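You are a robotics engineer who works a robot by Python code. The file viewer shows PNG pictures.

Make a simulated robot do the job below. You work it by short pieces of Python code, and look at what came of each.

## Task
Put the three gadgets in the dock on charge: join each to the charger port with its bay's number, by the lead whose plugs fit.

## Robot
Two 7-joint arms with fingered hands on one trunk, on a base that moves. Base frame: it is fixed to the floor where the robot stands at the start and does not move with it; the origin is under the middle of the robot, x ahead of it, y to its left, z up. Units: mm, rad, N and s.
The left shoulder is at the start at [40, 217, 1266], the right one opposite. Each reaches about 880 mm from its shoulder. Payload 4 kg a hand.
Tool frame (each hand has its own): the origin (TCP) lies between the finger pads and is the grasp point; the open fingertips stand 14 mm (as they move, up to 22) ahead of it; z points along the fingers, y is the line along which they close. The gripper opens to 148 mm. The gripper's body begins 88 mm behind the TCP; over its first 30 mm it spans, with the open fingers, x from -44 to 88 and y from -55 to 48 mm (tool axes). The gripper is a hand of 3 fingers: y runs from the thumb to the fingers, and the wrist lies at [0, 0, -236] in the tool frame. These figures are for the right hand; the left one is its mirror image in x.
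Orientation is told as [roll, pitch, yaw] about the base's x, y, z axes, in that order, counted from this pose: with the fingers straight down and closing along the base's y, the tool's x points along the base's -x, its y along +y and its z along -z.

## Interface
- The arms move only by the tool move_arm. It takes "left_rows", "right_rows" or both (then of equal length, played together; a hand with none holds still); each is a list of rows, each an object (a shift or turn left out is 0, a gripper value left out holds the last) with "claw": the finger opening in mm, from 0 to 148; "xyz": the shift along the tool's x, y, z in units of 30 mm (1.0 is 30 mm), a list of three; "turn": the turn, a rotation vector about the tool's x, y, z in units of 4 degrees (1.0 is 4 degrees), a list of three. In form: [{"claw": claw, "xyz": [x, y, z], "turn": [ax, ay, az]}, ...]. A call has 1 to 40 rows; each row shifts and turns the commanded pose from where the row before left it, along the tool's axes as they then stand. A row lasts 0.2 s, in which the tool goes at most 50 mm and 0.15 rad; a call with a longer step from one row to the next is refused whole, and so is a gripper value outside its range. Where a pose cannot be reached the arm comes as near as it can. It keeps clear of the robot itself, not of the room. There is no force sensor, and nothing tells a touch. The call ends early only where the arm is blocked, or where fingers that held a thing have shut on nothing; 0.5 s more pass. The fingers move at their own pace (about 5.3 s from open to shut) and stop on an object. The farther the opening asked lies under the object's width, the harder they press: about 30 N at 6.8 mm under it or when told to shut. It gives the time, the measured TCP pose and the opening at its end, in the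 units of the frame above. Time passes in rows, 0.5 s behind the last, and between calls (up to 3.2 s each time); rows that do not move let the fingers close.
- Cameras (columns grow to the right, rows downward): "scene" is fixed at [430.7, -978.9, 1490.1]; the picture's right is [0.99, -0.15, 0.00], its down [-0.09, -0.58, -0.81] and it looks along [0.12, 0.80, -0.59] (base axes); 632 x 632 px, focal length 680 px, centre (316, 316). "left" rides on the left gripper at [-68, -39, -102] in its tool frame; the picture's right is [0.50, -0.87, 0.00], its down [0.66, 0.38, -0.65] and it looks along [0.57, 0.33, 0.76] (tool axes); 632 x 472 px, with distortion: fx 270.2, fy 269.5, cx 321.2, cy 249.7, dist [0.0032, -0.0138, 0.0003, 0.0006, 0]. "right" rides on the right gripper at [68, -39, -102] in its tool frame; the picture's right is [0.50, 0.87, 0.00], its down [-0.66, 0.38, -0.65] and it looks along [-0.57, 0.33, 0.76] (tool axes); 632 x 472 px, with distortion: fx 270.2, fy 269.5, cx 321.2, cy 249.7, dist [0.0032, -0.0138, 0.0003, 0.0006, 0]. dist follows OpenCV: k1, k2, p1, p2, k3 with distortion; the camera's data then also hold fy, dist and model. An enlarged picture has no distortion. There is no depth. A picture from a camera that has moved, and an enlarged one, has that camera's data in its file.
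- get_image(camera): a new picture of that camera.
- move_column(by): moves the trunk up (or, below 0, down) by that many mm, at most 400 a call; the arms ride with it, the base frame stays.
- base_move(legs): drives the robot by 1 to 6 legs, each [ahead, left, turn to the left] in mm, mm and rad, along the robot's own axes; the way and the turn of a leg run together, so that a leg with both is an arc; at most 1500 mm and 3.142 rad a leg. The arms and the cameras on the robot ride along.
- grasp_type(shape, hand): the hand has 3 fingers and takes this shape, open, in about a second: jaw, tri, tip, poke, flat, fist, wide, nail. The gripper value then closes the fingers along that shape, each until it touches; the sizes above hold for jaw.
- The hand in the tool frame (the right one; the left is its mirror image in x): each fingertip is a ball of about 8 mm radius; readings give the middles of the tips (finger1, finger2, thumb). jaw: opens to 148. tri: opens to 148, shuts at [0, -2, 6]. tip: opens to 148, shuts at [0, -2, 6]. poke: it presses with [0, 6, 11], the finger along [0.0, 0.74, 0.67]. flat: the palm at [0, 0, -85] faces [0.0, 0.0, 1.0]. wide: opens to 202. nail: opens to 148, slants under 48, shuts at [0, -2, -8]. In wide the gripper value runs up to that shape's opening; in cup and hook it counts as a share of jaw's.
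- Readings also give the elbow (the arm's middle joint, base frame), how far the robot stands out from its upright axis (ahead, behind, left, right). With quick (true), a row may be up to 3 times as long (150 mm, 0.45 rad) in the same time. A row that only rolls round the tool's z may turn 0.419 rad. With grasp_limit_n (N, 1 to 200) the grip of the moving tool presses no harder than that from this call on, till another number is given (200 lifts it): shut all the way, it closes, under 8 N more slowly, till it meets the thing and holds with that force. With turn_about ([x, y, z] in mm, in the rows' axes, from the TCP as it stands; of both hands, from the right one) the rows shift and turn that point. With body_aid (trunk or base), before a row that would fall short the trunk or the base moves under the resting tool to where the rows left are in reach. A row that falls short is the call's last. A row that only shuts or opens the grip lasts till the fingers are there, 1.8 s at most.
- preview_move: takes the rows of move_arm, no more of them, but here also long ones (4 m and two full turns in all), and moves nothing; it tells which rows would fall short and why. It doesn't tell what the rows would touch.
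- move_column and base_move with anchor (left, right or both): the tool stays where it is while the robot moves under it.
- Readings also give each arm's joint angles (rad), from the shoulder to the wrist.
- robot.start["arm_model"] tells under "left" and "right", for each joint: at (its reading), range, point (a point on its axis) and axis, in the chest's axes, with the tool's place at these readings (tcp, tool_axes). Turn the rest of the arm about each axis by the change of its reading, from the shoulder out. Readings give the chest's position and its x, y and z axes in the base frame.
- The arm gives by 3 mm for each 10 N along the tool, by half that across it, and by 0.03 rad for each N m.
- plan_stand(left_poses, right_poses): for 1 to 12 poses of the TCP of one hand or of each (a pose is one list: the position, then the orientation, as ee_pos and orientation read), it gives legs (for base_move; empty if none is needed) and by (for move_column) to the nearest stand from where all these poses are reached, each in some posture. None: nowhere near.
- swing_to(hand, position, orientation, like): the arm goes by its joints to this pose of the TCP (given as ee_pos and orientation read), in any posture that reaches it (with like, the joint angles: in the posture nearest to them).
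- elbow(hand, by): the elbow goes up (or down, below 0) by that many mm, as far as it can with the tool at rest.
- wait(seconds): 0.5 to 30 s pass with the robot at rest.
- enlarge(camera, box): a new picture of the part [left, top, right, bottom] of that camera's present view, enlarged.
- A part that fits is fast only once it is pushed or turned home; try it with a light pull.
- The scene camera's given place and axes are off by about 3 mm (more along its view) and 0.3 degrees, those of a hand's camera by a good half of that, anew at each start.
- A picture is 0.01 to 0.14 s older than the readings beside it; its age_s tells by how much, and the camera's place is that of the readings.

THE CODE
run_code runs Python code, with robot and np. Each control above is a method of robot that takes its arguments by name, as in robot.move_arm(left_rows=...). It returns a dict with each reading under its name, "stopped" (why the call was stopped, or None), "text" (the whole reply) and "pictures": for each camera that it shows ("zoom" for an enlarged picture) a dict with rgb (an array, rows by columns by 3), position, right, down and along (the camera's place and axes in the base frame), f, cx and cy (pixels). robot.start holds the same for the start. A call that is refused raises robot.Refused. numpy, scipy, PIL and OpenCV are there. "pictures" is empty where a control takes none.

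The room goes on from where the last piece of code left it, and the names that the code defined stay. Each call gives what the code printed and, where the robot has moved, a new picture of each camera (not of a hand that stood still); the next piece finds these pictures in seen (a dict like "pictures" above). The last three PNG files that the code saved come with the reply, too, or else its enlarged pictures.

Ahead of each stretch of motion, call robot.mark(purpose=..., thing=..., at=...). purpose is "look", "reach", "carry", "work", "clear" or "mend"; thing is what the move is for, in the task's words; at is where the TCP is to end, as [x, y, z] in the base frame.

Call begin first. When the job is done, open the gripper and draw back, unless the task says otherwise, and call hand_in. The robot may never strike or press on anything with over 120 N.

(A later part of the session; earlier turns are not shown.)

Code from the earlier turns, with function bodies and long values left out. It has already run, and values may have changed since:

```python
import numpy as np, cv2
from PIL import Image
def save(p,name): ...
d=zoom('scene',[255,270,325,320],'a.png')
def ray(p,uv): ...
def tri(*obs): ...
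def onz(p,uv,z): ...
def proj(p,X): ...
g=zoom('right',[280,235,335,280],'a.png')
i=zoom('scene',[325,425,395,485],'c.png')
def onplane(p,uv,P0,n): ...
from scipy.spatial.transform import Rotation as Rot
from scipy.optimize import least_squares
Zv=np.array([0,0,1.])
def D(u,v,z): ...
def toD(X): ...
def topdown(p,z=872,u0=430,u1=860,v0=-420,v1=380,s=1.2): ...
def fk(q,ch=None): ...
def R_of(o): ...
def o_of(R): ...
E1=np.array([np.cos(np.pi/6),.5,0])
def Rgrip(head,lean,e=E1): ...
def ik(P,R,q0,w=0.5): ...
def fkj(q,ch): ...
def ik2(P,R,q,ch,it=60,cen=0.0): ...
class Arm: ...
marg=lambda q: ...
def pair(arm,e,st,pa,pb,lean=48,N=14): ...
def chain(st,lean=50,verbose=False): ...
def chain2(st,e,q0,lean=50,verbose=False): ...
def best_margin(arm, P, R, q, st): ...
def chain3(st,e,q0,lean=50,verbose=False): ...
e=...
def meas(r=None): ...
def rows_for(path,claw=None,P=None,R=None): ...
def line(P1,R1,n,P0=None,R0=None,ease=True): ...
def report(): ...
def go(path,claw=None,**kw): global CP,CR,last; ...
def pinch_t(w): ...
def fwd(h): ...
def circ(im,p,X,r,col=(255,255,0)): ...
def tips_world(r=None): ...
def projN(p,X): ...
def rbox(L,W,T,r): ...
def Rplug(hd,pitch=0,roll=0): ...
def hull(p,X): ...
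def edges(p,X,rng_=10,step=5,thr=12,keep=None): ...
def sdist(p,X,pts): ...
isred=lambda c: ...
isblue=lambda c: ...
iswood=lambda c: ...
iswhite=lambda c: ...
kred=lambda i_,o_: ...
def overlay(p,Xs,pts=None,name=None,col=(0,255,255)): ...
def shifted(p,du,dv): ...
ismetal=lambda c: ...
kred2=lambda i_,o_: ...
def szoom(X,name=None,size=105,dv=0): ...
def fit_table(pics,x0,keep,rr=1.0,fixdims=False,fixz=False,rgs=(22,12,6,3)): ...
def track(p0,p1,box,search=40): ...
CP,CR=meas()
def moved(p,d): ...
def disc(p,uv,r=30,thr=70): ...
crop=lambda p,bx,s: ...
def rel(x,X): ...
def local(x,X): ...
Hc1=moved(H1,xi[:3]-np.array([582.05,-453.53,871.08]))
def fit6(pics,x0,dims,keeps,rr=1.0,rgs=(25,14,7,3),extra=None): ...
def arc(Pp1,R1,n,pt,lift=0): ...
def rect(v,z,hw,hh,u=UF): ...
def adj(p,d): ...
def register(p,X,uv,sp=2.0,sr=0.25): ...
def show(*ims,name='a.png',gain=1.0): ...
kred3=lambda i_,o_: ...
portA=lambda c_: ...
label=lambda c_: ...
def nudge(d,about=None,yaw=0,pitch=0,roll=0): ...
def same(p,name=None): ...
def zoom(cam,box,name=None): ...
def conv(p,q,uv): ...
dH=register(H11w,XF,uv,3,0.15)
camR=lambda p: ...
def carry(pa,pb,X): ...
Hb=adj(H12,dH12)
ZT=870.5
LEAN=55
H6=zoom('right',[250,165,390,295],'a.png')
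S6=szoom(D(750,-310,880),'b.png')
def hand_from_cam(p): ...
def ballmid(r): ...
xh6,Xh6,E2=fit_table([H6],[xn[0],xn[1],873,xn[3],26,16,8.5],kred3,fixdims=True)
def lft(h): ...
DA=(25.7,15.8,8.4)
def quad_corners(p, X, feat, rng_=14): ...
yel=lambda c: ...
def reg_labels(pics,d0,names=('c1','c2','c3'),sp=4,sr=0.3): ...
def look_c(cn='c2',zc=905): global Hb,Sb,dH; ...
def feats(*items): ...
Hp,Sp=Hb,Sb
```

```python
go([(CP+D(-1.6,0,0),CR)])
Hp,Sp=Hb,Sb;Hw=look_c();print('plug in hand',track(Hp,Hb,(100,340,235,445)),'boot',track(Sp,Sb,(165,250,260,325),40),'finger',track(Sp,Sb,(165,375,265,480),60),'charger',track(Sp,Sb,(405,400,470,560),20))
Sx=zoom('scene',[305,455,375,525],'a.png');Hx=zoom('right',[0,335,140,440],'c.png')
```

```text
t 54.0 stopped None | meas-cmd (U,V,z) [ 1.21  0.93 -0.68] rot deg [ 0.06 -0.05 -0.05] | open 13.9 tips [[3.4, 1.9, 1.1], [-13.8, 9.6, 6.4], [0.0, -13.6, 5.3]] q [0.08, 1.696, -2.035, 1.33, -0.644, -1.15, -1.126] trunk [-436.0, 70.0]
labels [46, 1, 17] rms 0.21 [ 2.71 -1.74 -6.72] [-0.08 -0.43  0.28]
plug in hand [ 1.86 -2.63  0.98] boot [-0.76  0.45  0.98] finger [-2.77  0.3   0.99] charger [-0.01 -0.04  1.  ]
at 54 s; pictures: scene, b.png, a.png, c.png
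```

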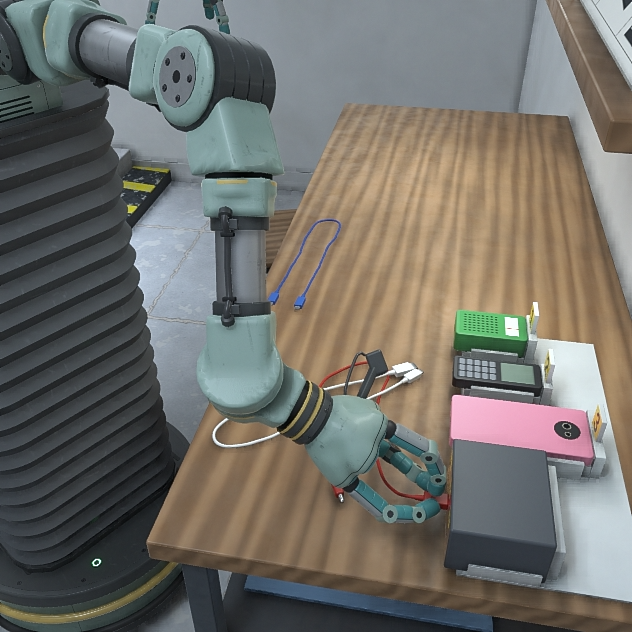

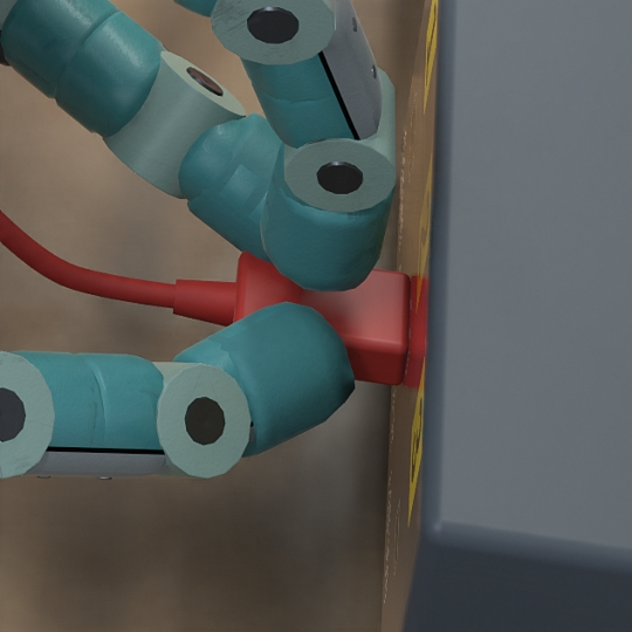

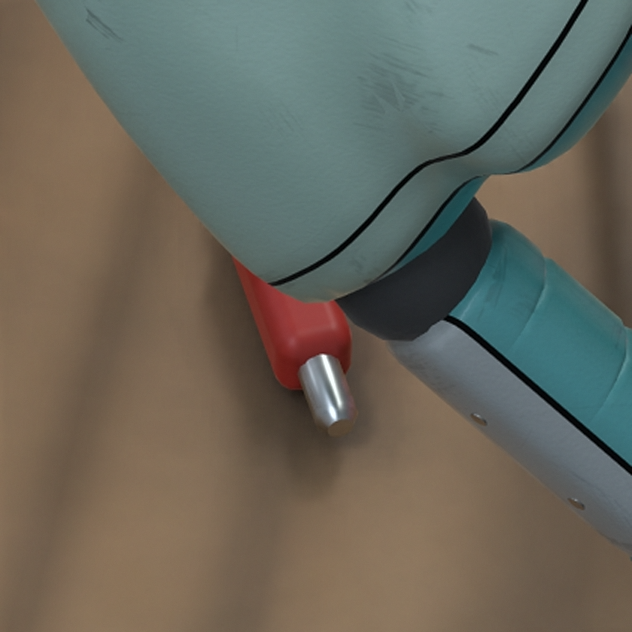

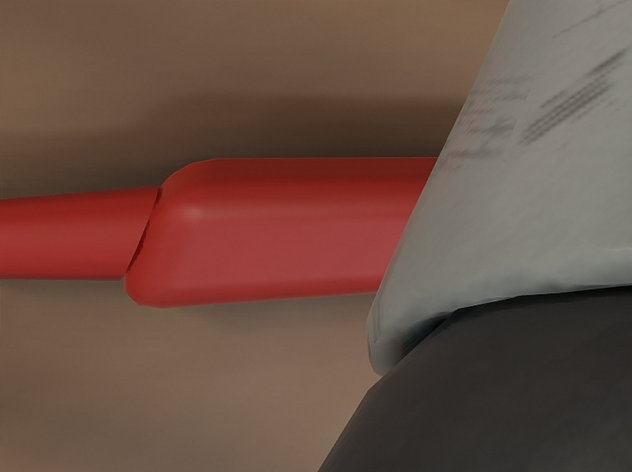

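```python
xb,Xb,E=fit_table([i,Hc1],[540,-446,870.5,-99,25,10,10],[kred,kred2],rr=2.3,fixz=True)
show(overlay(i,[Xb],E[0]),overlay(Hc1,[Xb],E[1]),name='c.png')
DB=tuple(xb[4:7])
p1=onz(Sx,(341,428),ZT+5);p0=onz(adj(Hx,dH),(150,240),ZT+5);dv=p1-p0;hd=np.degrees(np.arctan2(dv[1],dv[0]));print(toD(p1),toD(p0),hd,np.linalg.norm(dv))
xn,Xn,E=fit_table([Sx],[*(p1-9.5*fwd(hd))[:2],ZT,hd,*DB],kred,rr=2.3,fixdims=True,fixz=True,rgs=(8,3))
print(np.linalg.norm(onz(i,(146,458),ZT+5)[:2]-xb[:2]))
```

```text
[ 540.06 -445.6   870.5   -98.29   25.73    9.91    9.29] [56, 49] [0.82, 0.42]
[ 666.28 -299.88  875.5 ] [ 653.46 -270.47  875.5 ] -85.45669842585986 32.08202766139502
[ 531.22 -490.83  870.5   -83.74   25.73    9.91    9.29] [34] [0.38]
9.885353719854914
at 54 s; pictures: c.png
```

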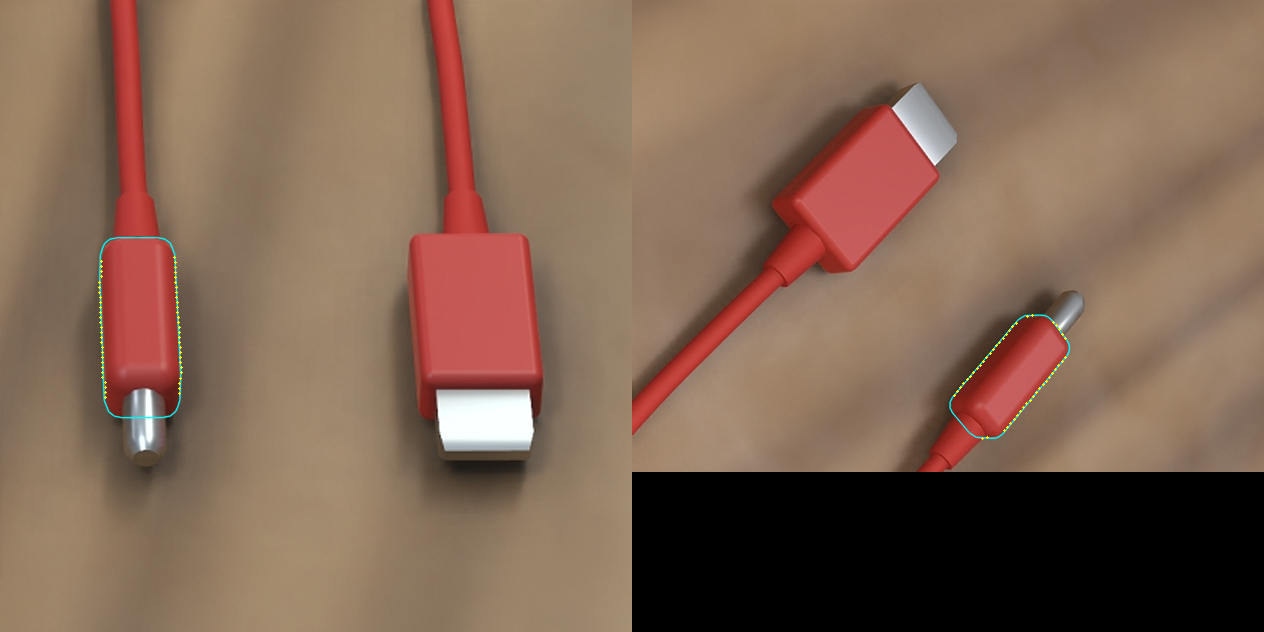

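```python
from scipy.interpolate import PchipInterpolator
def spline(way,n,pt):
    # way: list of (s, pinch point, R); s from 0..1
    ss=[0]+[w[0] for w in way];Ps=[CP+CR@pt]+[np.array(w[1],float) for w in way]
    rv=[np.zeros(3)]+[Rot.from_matrix(w[2]@CR.T).as_rotvec() for w in way]
    fp=PchipInterpolator(ss,Ps);fr=PchipInterpolator(ss,rv);out=[]
    for s in np.arange(1,n+1)/n:
        R=Rot.from_rotvec(fr(s)).as_matrix()@CR;out.append((fp(s)-R@pt,R))
    return out
DB=(25.6,9.8,9.6)
pt=ballmid(18);Pp0=CP+CR@pt
robot.mark(purpose='clear',thing='red lead, wide plug',at=(CP+D(-16,0,16)).tolist())
go([(CP+D(-1,0,0),CR),(CP+D(-5,0,2),CR),(CP+D(-10,0,8),CR),(CP+D(-16,0,16),CR)],claw=23)
Rg=Rgrip(-84.3,LEAN,E1);Pp=xn[:3]-22*fwd(-84.3)+[-2,-2.5,21]
robot.mark(purpose='reach',thing='red lead, round plug',at=(Pp-[0,0,12]-Rg@pt).tolist())
Pp0=CP+CR@pt
way=[(0.2,Pp0+D(-18,3,10),Rgrip(-25,LEAN,E1)),(0.7,Pp+D(6,-1,25),Rgrip(-76,LEAN,E1)),(1,Pp,Rg)]
go(spline(way,14,pt),claw=20)
def hover_meas(x0,dims,keep,r,rr=1.0,box=(250,165,390,295)):
    global H6,S6,xh6
    H6=zoom('right',box);S6=szoom(np.array(x0[:3])-12*fwd(x0[3])+[0,0,10],'b.png')
    xh6,Xh6,E2=fit_table([H6],[x0[0]-1.2,x0[1]-1.3,873,x0[3],*dims],keep,rr=rr,fixdims=True);overlay(H6,[Xh6],E2[0],'a.png')
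    P,R=hand_from_cam(H6);bm=rel(xh6,P+R@ballmid(r));print('ball mid rel',bm,'cmd z',(CP+CR@ballmid(r))[2]);return bm
bm=hover_meas(xn,DB,kred3,18,2.3);szoom(D(765,-302.5,900),'c.png',size=70);
```

```text
t 56.0 stopped None | meas-cmd (U,V,z) [-1.23  1.35  0.42] rot deg [0.07 0.05 0.15] | open 22.5 tips [[16.9, 10.4, 6.0], [-15.6, 9.9, 6.4], [0.0, -19.0, 6.0]] q [0.073, 1.751, -2.046, 1.428, -0.628, -1.204, -1.14] trunk [-436.0, 70.0]
Traceback (most recent call last):
  File "code63", line 19, in <module>
    go(spline(way,14,pt),claw=20)
    ~~^^^^^^^^^^^^^^^^^^^^^^^^^^^
  File "code20", line 27, in go
    last=robot.move_arm(right_rows=rows_for(path,claw),**kw);CP,CR=path[-1][0].copy(),path[-1][1].copy()
Refused: row 6 steps farther than a row can; nothing moved
at 56 s; pictures: scene, right
```

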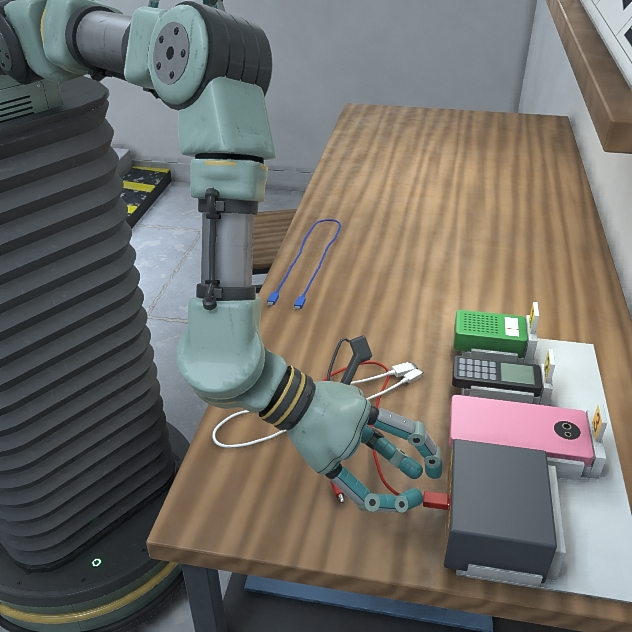

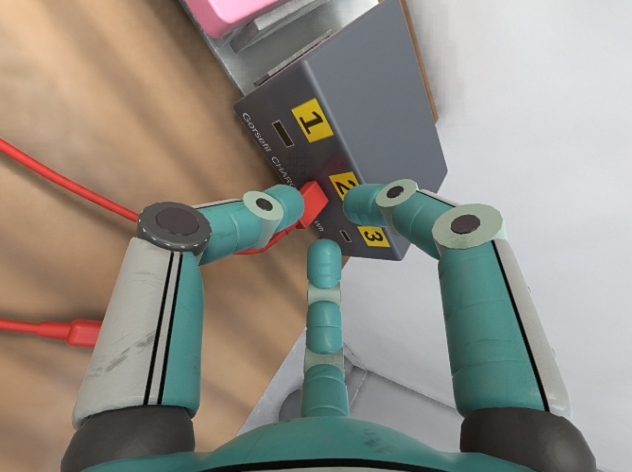

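```python
def auto(way,n,pt,maxr=0.135,maxd=42):
    while True:
        path=spline(way,n,pt);rw=rows_for(path)
        if max(np.linalg.norm(r['turn']) for r in rw)*np.radians(4)<maxr and max(np.linalg.norm(r['xyz']) for r in rw)*30<maxd or n>=40: return path
        n+=1
go(auto(way,14,pt),claw=20)
def hover_meas(x0,dims,keep,r,rr=1.0,box=(250,165,390,295)):
    global H6,S6,xh6
    H6=zoom('right',box);S6=szoom(np.array(x0[:3])-12*fwd(x0[3])+[0,0,10],'b.png')
    xh6,Xh6,E2=fit_table([H6],[x0[0]-1.2,x0[1]-1.3,873,x0[3],*dims],keep,rr=rr,fixdims=True);overlay(H6,[Xh6],E2[0],'a.png')
    P,R=hand_from_cam(H6);bm=rel(xh6,P+R@ballmid(r));print('ball mid rel',bm,'cmd z',(CP+CR@ballmid(r))[2]);return bm
bm=hover_meas(xn,DB,kred3,18,2.3);szoom(D(765,-302.5,900),'c.png',size=70);
```

```text
t 59.7 stopped None | meas-cmd (U,V,z) [-0.08  0.07 -1.51] rot deg [0.02 0.03 0.18] | open 20.5 tips [[15.1, 9.6, 5.9], [-15.9, 8.5, 6.0], [0.2, -18.5, 6.3]] q [0.045, 1.773, -1.386, 1.806, 1.087, -1.323, -1.904] trunk [-436.0, 70.0]
[ 532.77 -486.78  879.21  -83.75   25.6     9.8     9.6 ] [33] [0.44]
ball mid rel [-16.64  -4.83  14.45] cmd z 891.4999805261644
at 60 s; pictures: scene, right, b.png, a.png, c.png
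```

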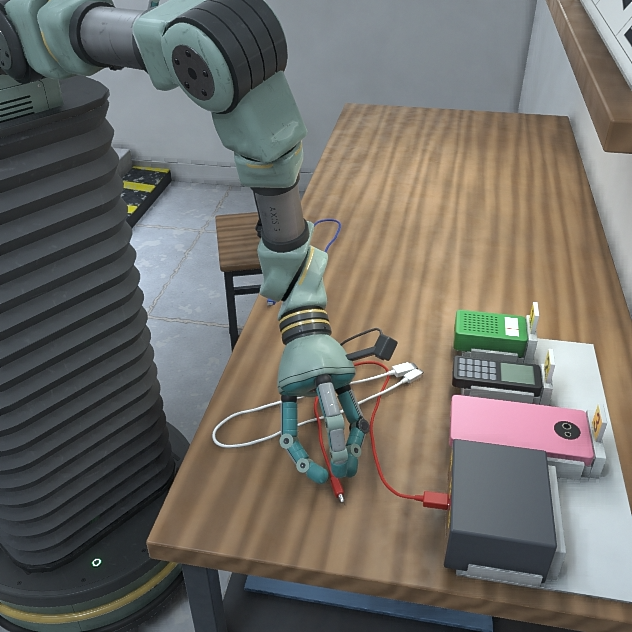

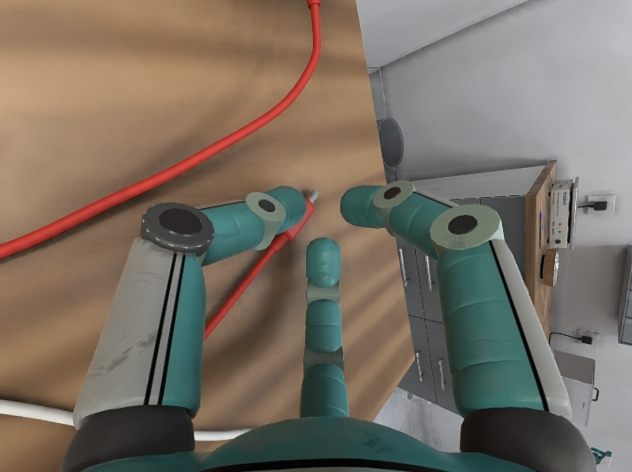

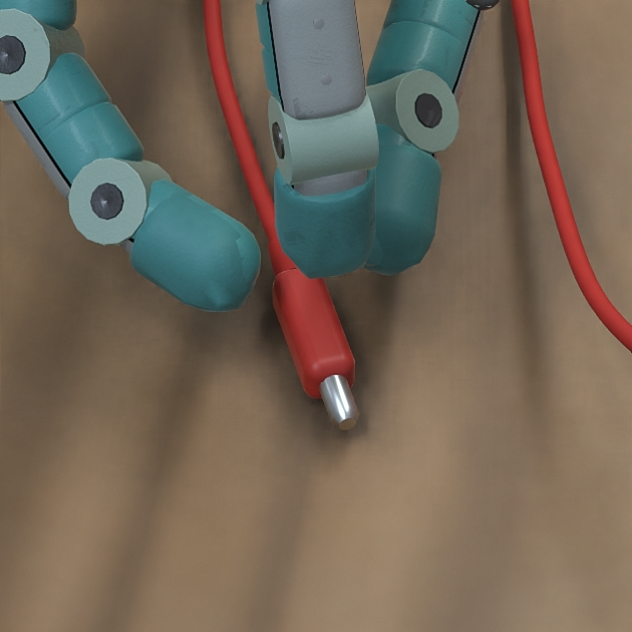

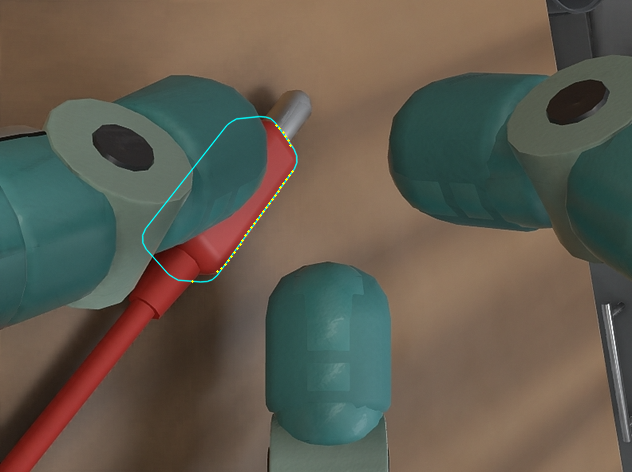

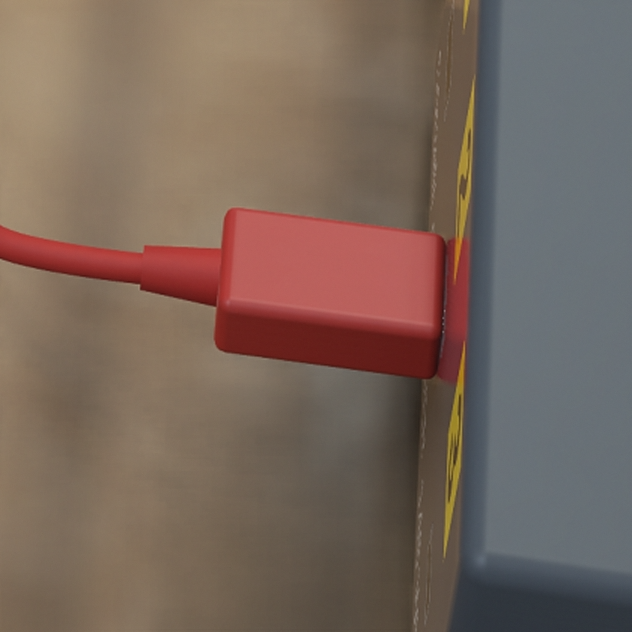

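```python
def disc_world(Hh,uv,which='thumb'):
    P,R=hand_from_cam(Hh);n=R@(np.array([1.,0,0]) if which=='thumb' else np.array([0.5,-0.866,0]))
    return onplane(Hh,uv,P+8.1*n,n)
def locate(Hh,Ss,xs,dims,keep,rr,dH_uv,dS_uv,r,pts=()):
    Xd=disc_world(Hh,disc(Hh,dH_uv,40,80));X=rbox(*dims,rr)@Rplug(xs[3]).T+[xs[0],xs[1],xs[2]+dims[2]/2]
    d=np.array([1.2,1.3,-2.5]);org=np.array([xs[0],xs[1],xs[2]+dims[2]/2])
    ex=lambda d:np.concatenate([3*(proj(Ss,Xd+d)-dS_uv)]+[2*(proj(moved(Hh,d),org+Rplug(xs[3])@np.array(l_))-uv) for uv,l_ in pts])
    for rg in(25,12,5,3):
        E=edges(moved(Hh,d),X,rg,keep=keep)
        s=least_squares(lambda d:np.r_[sdist(moved(Hh,d),X,E),ex(d)],d,loss='soft_l1',f_scale=max(1,rg/4));d=s.x
    P,R=hand_from_cam(moved(Hh,d));bm=rel(xs,P+R@ballmid(r));print('d',d,len(E),'res',ex(d),'ball mid',bm);overlay(moved(Hh,d),[X],E,'c.png');return bm
xn,Xn,E=fit_table([S6],[*xn[:4],*DB],kred,rr=2.3,fixdims=True,fixz=True,rgs=(8,3))
bm=locate(H6,S6,xn,DB,kred3,2.3,(123,147),disc(S6,(428,110),22,85),18.3,[((146,309),(-35.2,0,0))])
```

```text
[ 531.34 -491.3   870.5   -83.21   25.6     9.8     9.6 ] [41] [0.39]
d [ 2.25  0.95 -1.86] 32 res [ 8.27  0.38 -3.68 -1.39] ball mid [-21.76  -0.37  21.17]
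at 60 s; pictures: c.png
```

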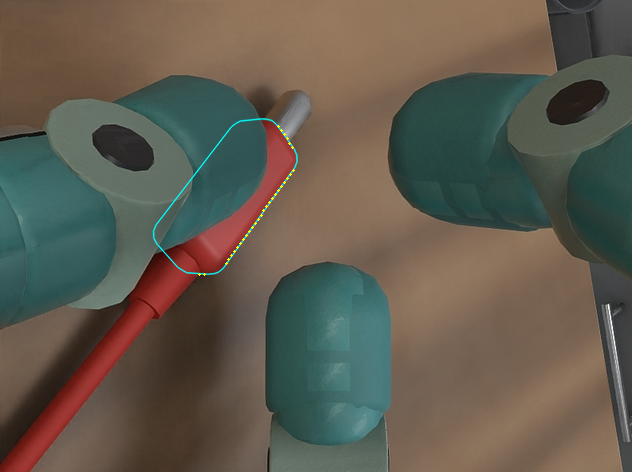

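```python
def descend(bm,hd,r,long=-20.5,n=4):
    pt=ballmid(r);Pp=CP+CR@pt+(long-bm[0])*fwd(hd)-bm[1]*lft(hd)+[0,0,9.1-bm[2]];Rg=Rgrip(hd,LEAN,E1)
    P0=CP+CR@pt;path=[]
    for k_,(P,R) in enumerate(line(Pp,Rg,n,P0,CR)):
        s=min(1,(k_+1)/(n/2));P[:2]=P0[:2]+(Pp-P0)[:2]*s;path.append((P-R@pt,R))
    go(path)
descend(bm,-83.4,18.3,-20)
H7=same(H6);S7=same(S6)
bm=locate(H7,S7,xn,DB,kred3,2.3,(123,147),disc(S7,(428,158),28,85),18.3);print(track(H6,H7,(55,100,185,215)),track(H6,H7,(275,285,385,440)))
if abs(bm[1])<1.6 and -22.5<bm[0]<-17.5 and bm[2]<11.5:
    dz=-np.clip(bm[2]-9.3+1.6,1.0,3)
    go([(CP+[0,0,dz*s]-s*bm[1]*lft(-83.4),CR) for s in(0.4,0.8,1,1,1)],claw=4,grasp_limit_n=5)
    H8=same(H6,'a.png');S8=same(S6,'b.png')
```

```text
t 60.8 stopped None | meas-cmd (U,V,z) [-1.47  2.03 -0.44] rot deg [-0.    0.22 -0.  ] | open 20.5 tips [[15.1, 9.6, 5.9], [-15.9, 8.5, 6.0], [0.2, -18.5, 6.3]] q [0.038, 1.745, -1.391, 1.782, 1.061, -1.314, -1.902] trunk [-436.0, 70.0]
d [ 0.39  2.01 -0.87] 43 res [7.05 0.39] ball mid [-20.38   0.66  10.14]
[-0.    0.01  1.  ] [-0.03  0.03  1.  ]
t 62.1 stopped None | meas-cmd (U,V,z) [ 0.51  0.46 -0.3 ] rot deg [-0.    0.22 -0.  ] | open 9.0 tips [[4.4, 3.2, 3.0], [-9.0, 8.4, 4.7], [0.2, -12.1, 5.7]] q [0.037, 1.738, -1.389, 1.775, 1.059, -1.316, -1.901] trunk [-436.0, 70.0]
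at 62 s; pictures: scene, right, c.png, a.png, b.png
```

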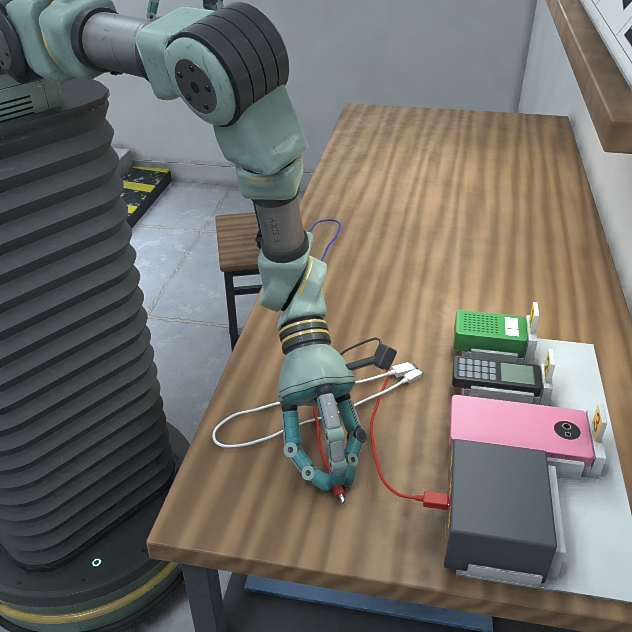

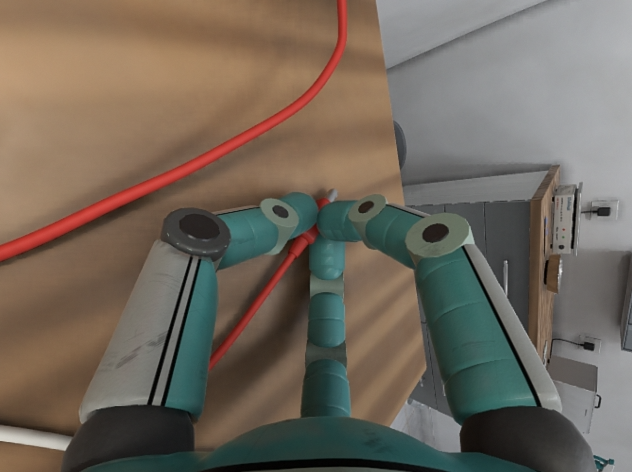

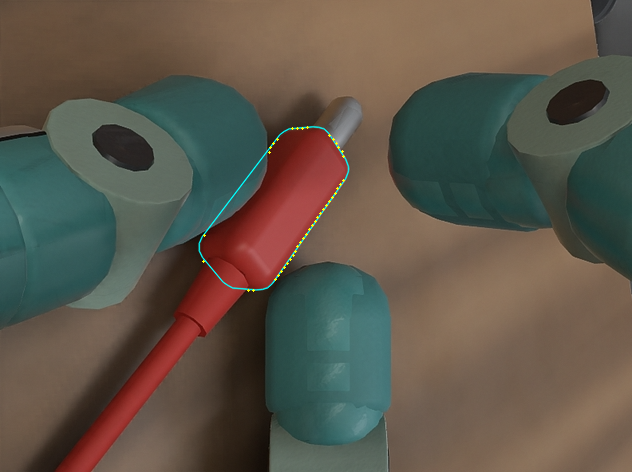

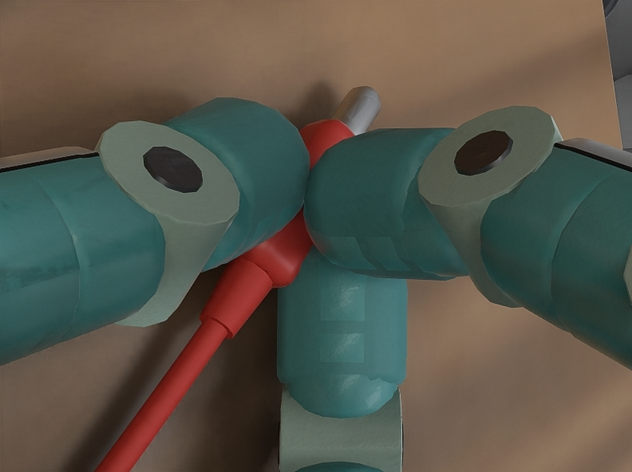

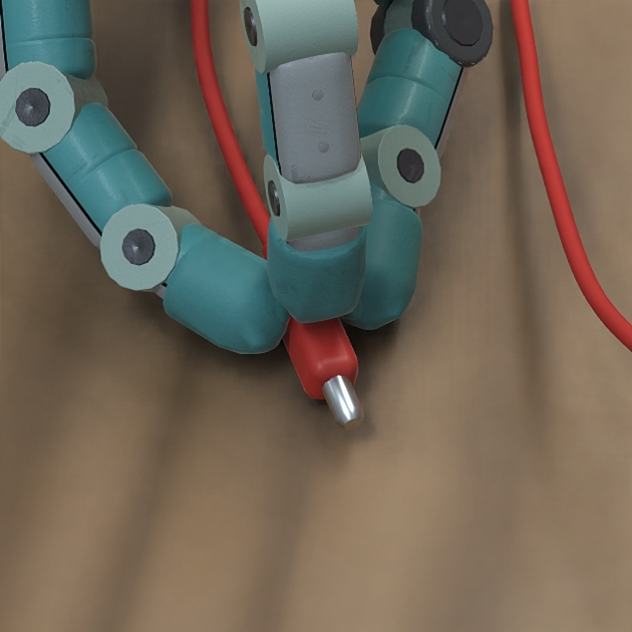

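```python
Sw=zoom('scene',[200,290,480,570]);Sw2=zoom('scene',[365,340,440,405],'b.png')
def tmap(p,name='a.png',z=873,u0=480,u1=820,v0=-380,v1=120,s=2.2): Image.fromarray(topdown(p,z,u0,u1,v0,v1,s)).save(name)
tmap(Sw)
```

```text
at 62 s; pictures: b.png, a.png
```

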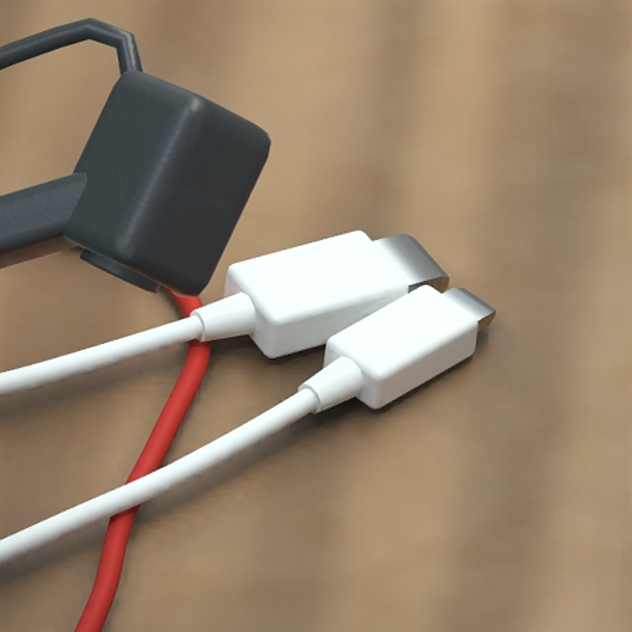

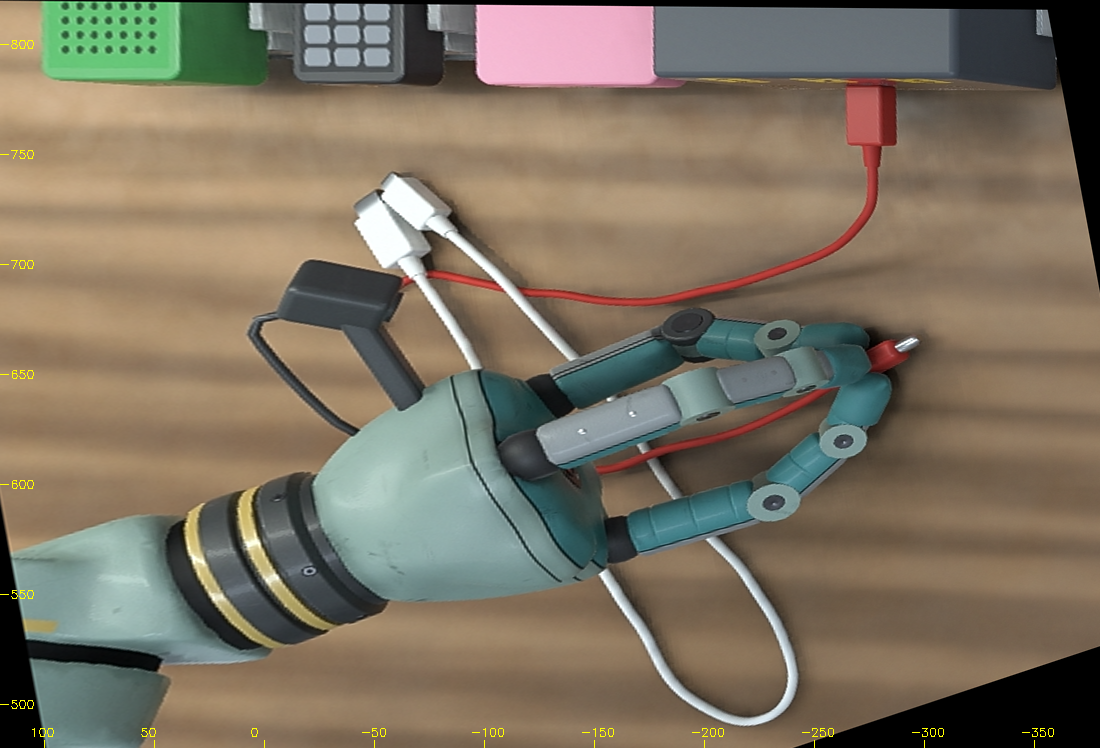

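```python
pt=ballmid(13);Pp0=CP+CR@pt;print(toD(Pp0));z0=Pp0[2]
robot.mark(purpose='carry',thing='red lead, round plug, out of the white lead\'s way',at=D(728,-182,888).tolist())
way=[(0.2,Pp0+D(3,2,22),Rgrip(-81,LEAN,E1)),(0.45,D(688,-245,z0+36),Rgrip(-60,LEAN,E1)),(0.75,D(724,-190,z0+22),Rgrip(-32,LEAN,E1)),(0.92,D(728,-182,z0+4),Rgrip(-27,LEAN,E1)),(1,D(728,-182,z0+1.2),Rgrip(-27,LEAN,E1))]
go(auto(way,18,pt))
H8=same(H6,'c.png');Sw=zoom('scene',[200,290,480,570]);tmap(Sw);szoom(D(730,-182,880),'b.png');
```

```text
[ 652.92 -277.18  879.04]
t 66.1 stopped None | meas-cmd (U,V,z) [ 0.06  1.88 -0.5 ] rot deg [-0.02  0.1  -0.12] | open 8.4 tips [[4.3, 1.6, 3.0], [-9.7, 7.4, 6.5], [0.2, -12.1, 5.7]] q [0.016, 1.761, -1.574, 1.805, -0.079, -1.171, -1.805] trunk [-436.0, 70.0]
at 66 s; pictures: scene, right, c.png, a.png, b.png
```

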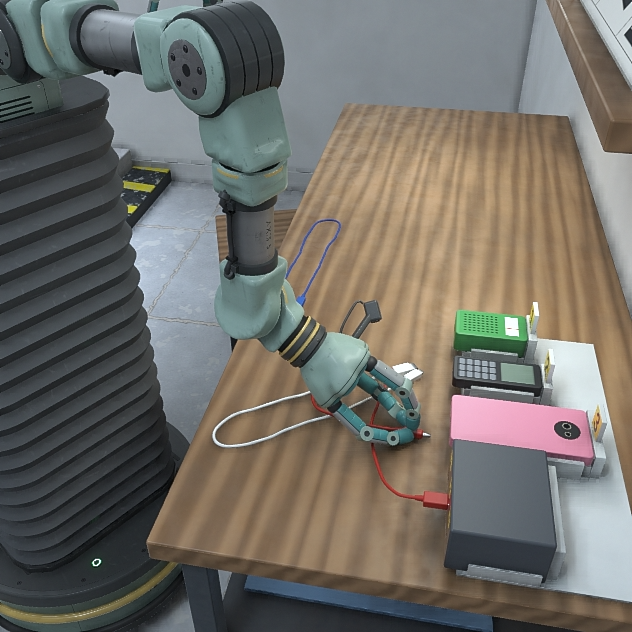

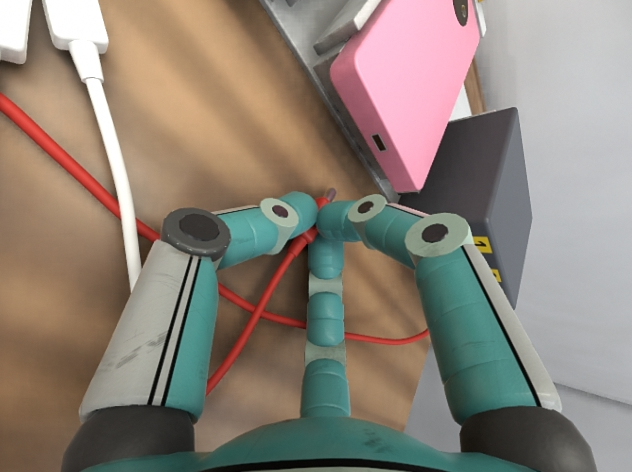

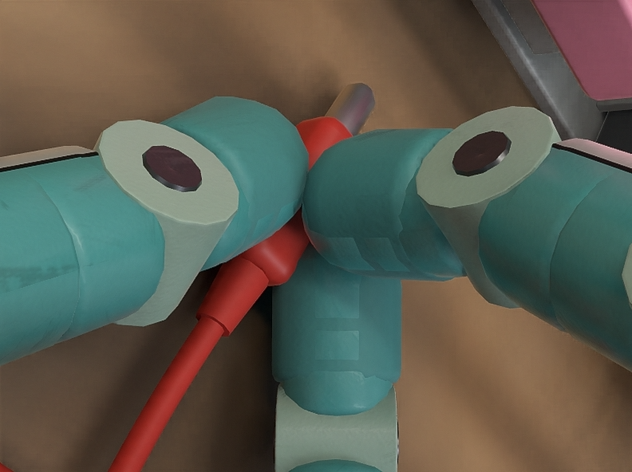

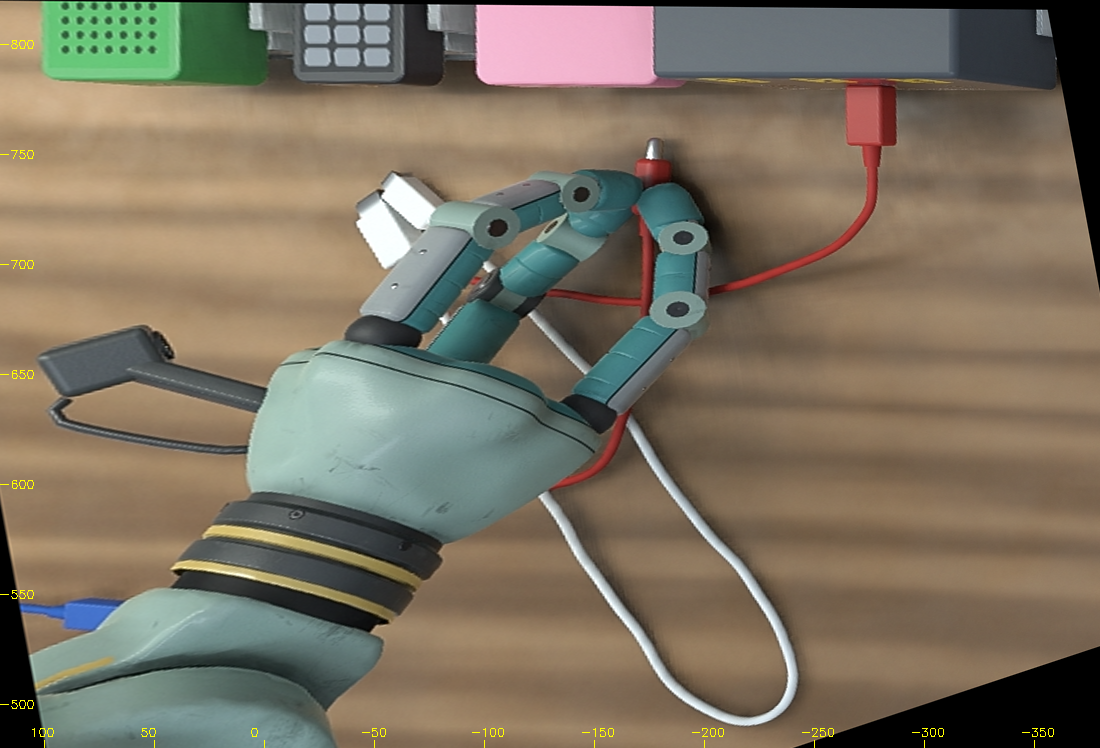

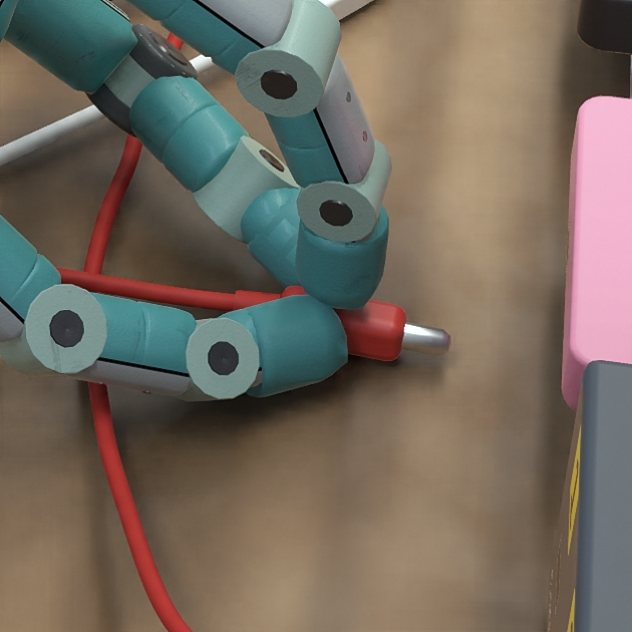

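```python
kwh=lambda i_,o_:iswhite(i_)&iswood(o_)&(o_.sum(1)<0.75*i_.sum(1))
xc,Xc,E=fit_table([e],[694,-255,ZT,27,23.5,12.4,7.5],kwh,fixz=True);xa,Xa,E2=fit_table([e],[669,-217,ZT,27,26,16,8.5],kwh,fixz=True)
im1=overlay(e,[Xc,Xa],np.vstack([E[0],E2[0]]))
DC=tuple(xc[4:7])
xwA,XA,E=fit_table([Sw2],[*D(722,-55,0)[:2],ZT,12,*DA],kwh,fixz=True,fixdims=True,rgs=(30,20,10,5,3))
xwC,XC,E2=fit_table([Sw2],[*D(735,-66,0)[:2],ZT,26,*DC],kwh,fixz=True,fixdims=True,rgs=(30,20,10,5,3))
print(toD(xwA[:3]),toD(xwC[:3]))
show(im1,overlay(Sw2,[XA,XC],np.vstack([E[0],E2[0]])))
tmap(Sw2,'b.png',875,660,760,-130,-25,7)
for nm,uv,z in (('C boot end',(309,398),874.5),('C cable',(230,445),875),('C cable x red',(135,495),875.7),('red',(198,360),872.3),('red',(178,400),872.3),('red',(150,460),872.3),('red',(187,300),872.3),('A boot end',(198,325),876)): print(nm,rel(xwA,onz(Sw2,uv,z)))
print('C body corners',[rel(xwA,xwC[:3]+Rplug(xwC[3])@np.array([a_,b_,0])) for a_,b_ in((0,6.2),(-23.5,6.2),(-23.5,-6.2))])
zoom('right',[0,0,140,105],'c.png');
```

```text
Traceback (most recent call last):
  File "code25", line 7, in fit_table
    E=[edges(p,mk(x),rg,keep=kp) for p,kp in zip(pics,keeps)]
       ~~~~~^^^^^^^^^^^^^^^^^^^^
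  File "code22", line 15, in edges
    vs,_=hull(p,X);im=gaussian_filter(p['rgb'].astype(float),(0.8,0.8,0));out=[]
         ~~~~^^^^^
  File "code22", line 13, in hull
    uv=projN(p,X);H=ConvexHull(uv);return uv[H.vertices],H.equations
  File "code22", line 5, in projN
    v=np.atleast_2d(X)-p['position'];zz=v@p['along']
                       ~^^^^^^^^^^^^
IndexError: only integers, slices (`:`), ellipsis (`...`), numpy.newaxis (`None`) and integer or boolean arrays are valid indices
at 66 s; pictures: none, as the robot has not moved
```

```python
xc,Xc,E=fit_table([g],[694,-255,ZT,27,23.5,12.4,7.5],kwh,fixz=True);xa,Xa,E2=fit_table([g],[669,-217,ZT,27,26,16,8.5],kwh,fixz=True)
kbl=lambda i_,o_:isblue(i_)&iswood(o_)
xb1,Xb1,E=fit_table([d],[490,-101,ZT,-112,24,12.4,7.5],kbl,fixz=True);xb2,Xb2,E2=fit_table([d],[530,-119,ZT,-112,24,12.4,7.5],kbl,fixz=True)
im1=overlay(d,[Xb1,Xb2],np.vstack([E[0],E2[0]]))
DC=(24,12.3,7.4)
xwA,XA,E=fit_table([Sw2],[*D(722,-55,0)[:2],ZT,12,*DA],kwh,fixz=True,fixdims=True,rgs=(30,20,10,5,3))
xwC,XC,E2=fit_table([Sw2],[*D(735,-66,0)[:2],ZT,26,*DC],kwh,fixz=True,rgs=(30,20,10,5,3))
print(toD(xwA[:3]),toD(xwC[:3]))
show(im1,overlay(Sw2,[XA,XC],np.vstack([E[0],E2[0]])))
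tmap(Sw2,'b.png',875,660,760,-130,-25,7)
for nm,uv,z in (('C boot end',(309,398),874.5),('C cable',(230,445),875),('C cable x red',(135,495),875.7),('red',(198,360),872.3),('red',(178,400),872.3),('red',(150,460),872.3),('red',(187,300),872.3),('A boot end',(198,325),876)): print(nm,rel(xwA,onz(Sw2,uv,z)))
print('C body corners',[rel(xwA,xwC[:3]+Rplug(xwC[3])@np.array([a_,b_,0])) for a_,b_ in((0,6.2),(-23.5,6.2),(-23.5,-6.2))])
zoom('right',[0,0,140,105],'c.png');
```

```text
[ 694.07 -255.15  870.5    29.     23.24   12.51    7.99] [40] [0.27]
[ 669.21 -217.09  870.5    26.52   26.28   16.11    7.97] [46] [0.26]
[ 490.17 -101.84  870.5  -113.68   23.61   12.27    7.82] [45] [0.16]
[ 530.67 -119.18  870.5  -113.44   23.79   12.39    7.64] [46] [0.24]
[ 667.04 -286.76  870.5    13.95   25.7    15.8     8.4 ] [46] [0.91]
[ 677.11 -303.92  870.5    15.83   27.42    3.65   17.06] [32] [1.67]
[724.06 -53.97 870.5 ] [739.17 -66.92 870.5 ]
C boot end [-26.01 -22.12   4.  ]
C cable [-43.2  -27.68   4.5 ]
C cable x red [-62.78 -32.98   5.2 ]
red [-36.95  -4.97   1.8 ]
red [-44.4  -12.38   1.8 ]
red [-55.04 -23.39   1.8 ]
red [-31.77   8.96   1.8 ]
A boot end [-35.15  -0.98   5.5 ]
C body corners [array([  5.44, -12.88,  -0.  ]), array([-18.05, -13.65,  -0.  ]), array([-17.64, -26.05,  -0.  ])]
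at 66 s; pictures: a.png, b.png, c.png
```

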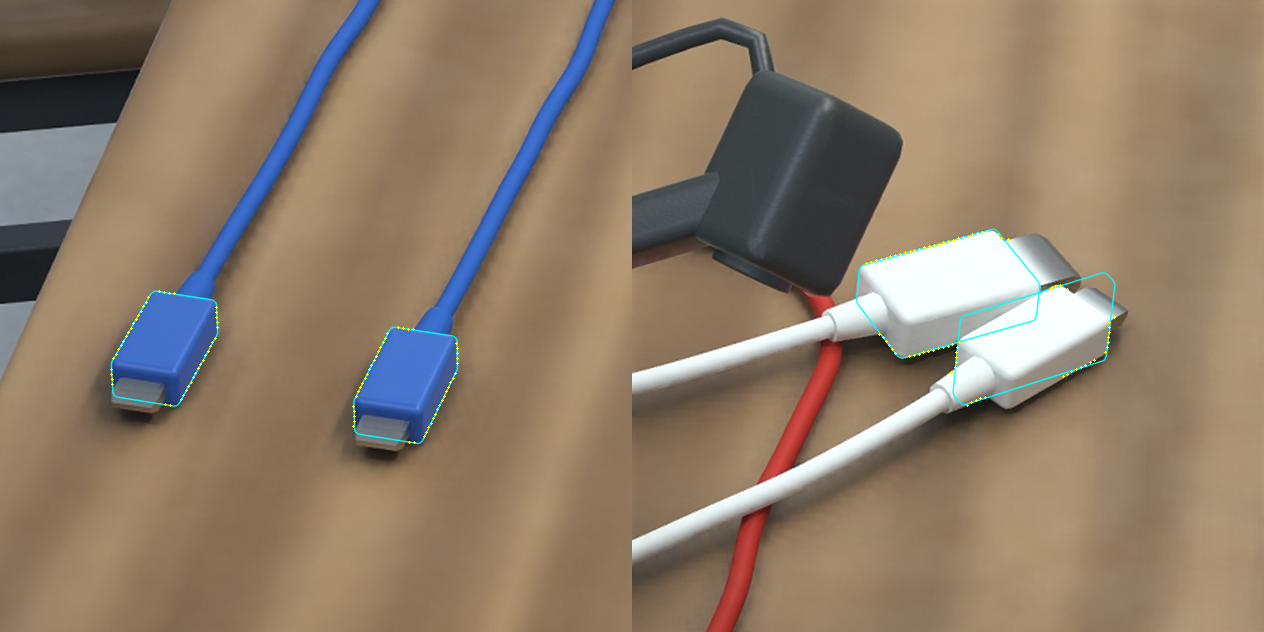

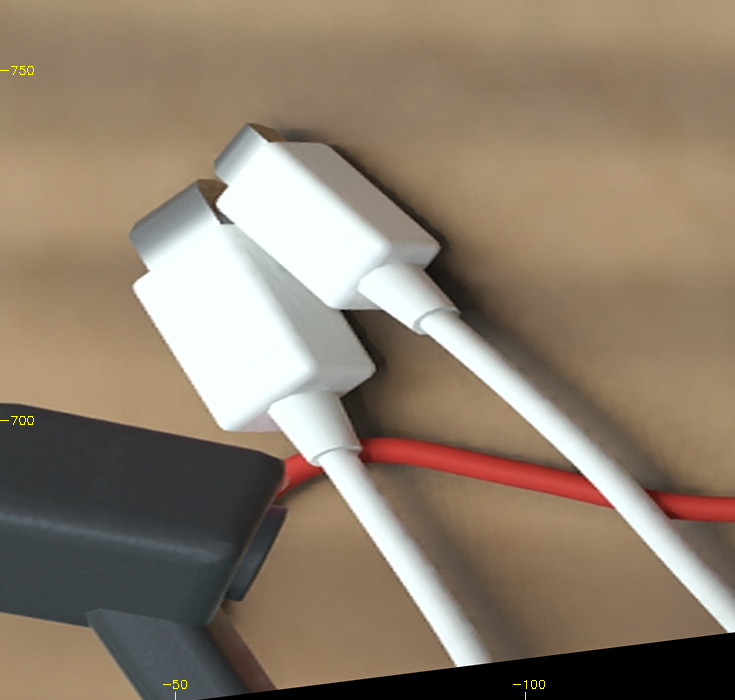

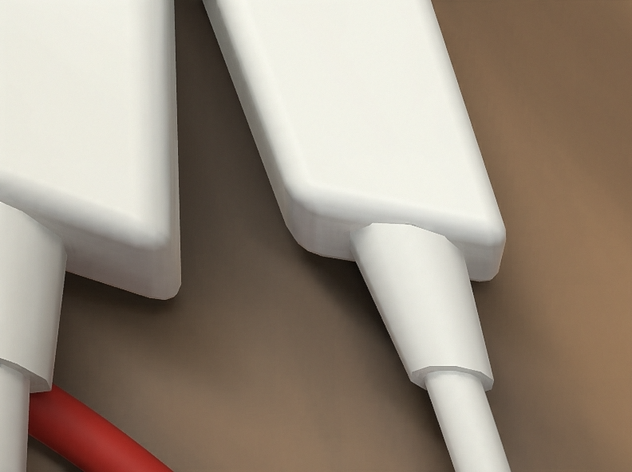

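```python
DC=(23.7,12.3,7.8)
cc=np.array([onz(Sw2,q,ZT+7.6) for q in[(425,286),(477,322),(378,375),(328,338)]]);Cc=cc.mean(0);print(toD(Cc),rel(xwA,Cc))
OFFXY=np.array([-1.8,-2.2,0])
robot.mark(purpose='clear',thing='red lead, round plug',at=(CP+[0,0,20]).tolist())
go([(CP+[0,0,0.5],CR),(CP+[0,0,2],CR),(CP+[0,0,4],CR),(CP+[0,0,11],CR),(CP+[0,0,20],CR)],claw=21)
robot.mark(purpose='reach',thing='white lead, small plug',at=(Cc+[0,0,20]).tolist())
Rd=Rot.from_rotvec(np.radians(10)*fwd(14)).as_matrix()@Rgrip(14,45,E1)
f2=21*np.array([-.866,.5,0])+6*Zv
Pd=Cc+OFFXY;Pd[2]=ZT+7.8+9.0
go(auto([(0.6,Pd+D(-2,-22,24),Rot.from_rotvec(np.radians(7)*fwd(14)).as_matrix()@Rgrip(2,48,E1)),(1,Pd+[0,0,5],Rd)],11,f2),claw=26)
H6=zoom('right',[250,165,390,295],'a.png');S6=szoom(Cc+[0,0,5],'b.png')
```

```text
[727.81 -71.56 878.1 ] [ -6.42 -16.8    7.6 ]
t 68.6 stopped None | meas-cmd (U,V,z) [-2.32 -0.1  -1.4 ] rot deg [-0.02  0.1  -0.12] | open 21.7 tips [[16.2, 8.8, 5.4], [-16.2, 10.3, 6.4], [-0.3, -18.7, 5.8]] q [0.01, 1.812, -1.578, 1.845, -0.087, -1.161, -1.796] trunk [-436.0, 70.0]
t 71.4 stopped None | meas-cmd (U,V,z) [-0.49  0.82 -0.35] rot deg [-0.11 -0.05  0.18] | open 25.0 tips [[17.8, 11.0, 6.3], [-17.4, 11.3, 6.6], [0.2, -20.1, 5.0]] q [0.038, 1.854, -1.539, 1.651, -1.29, -0.813, -1.368] trunk [-436.0, 70.0]
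at 71 s; pictures: scene, right, a.png, b.png
```

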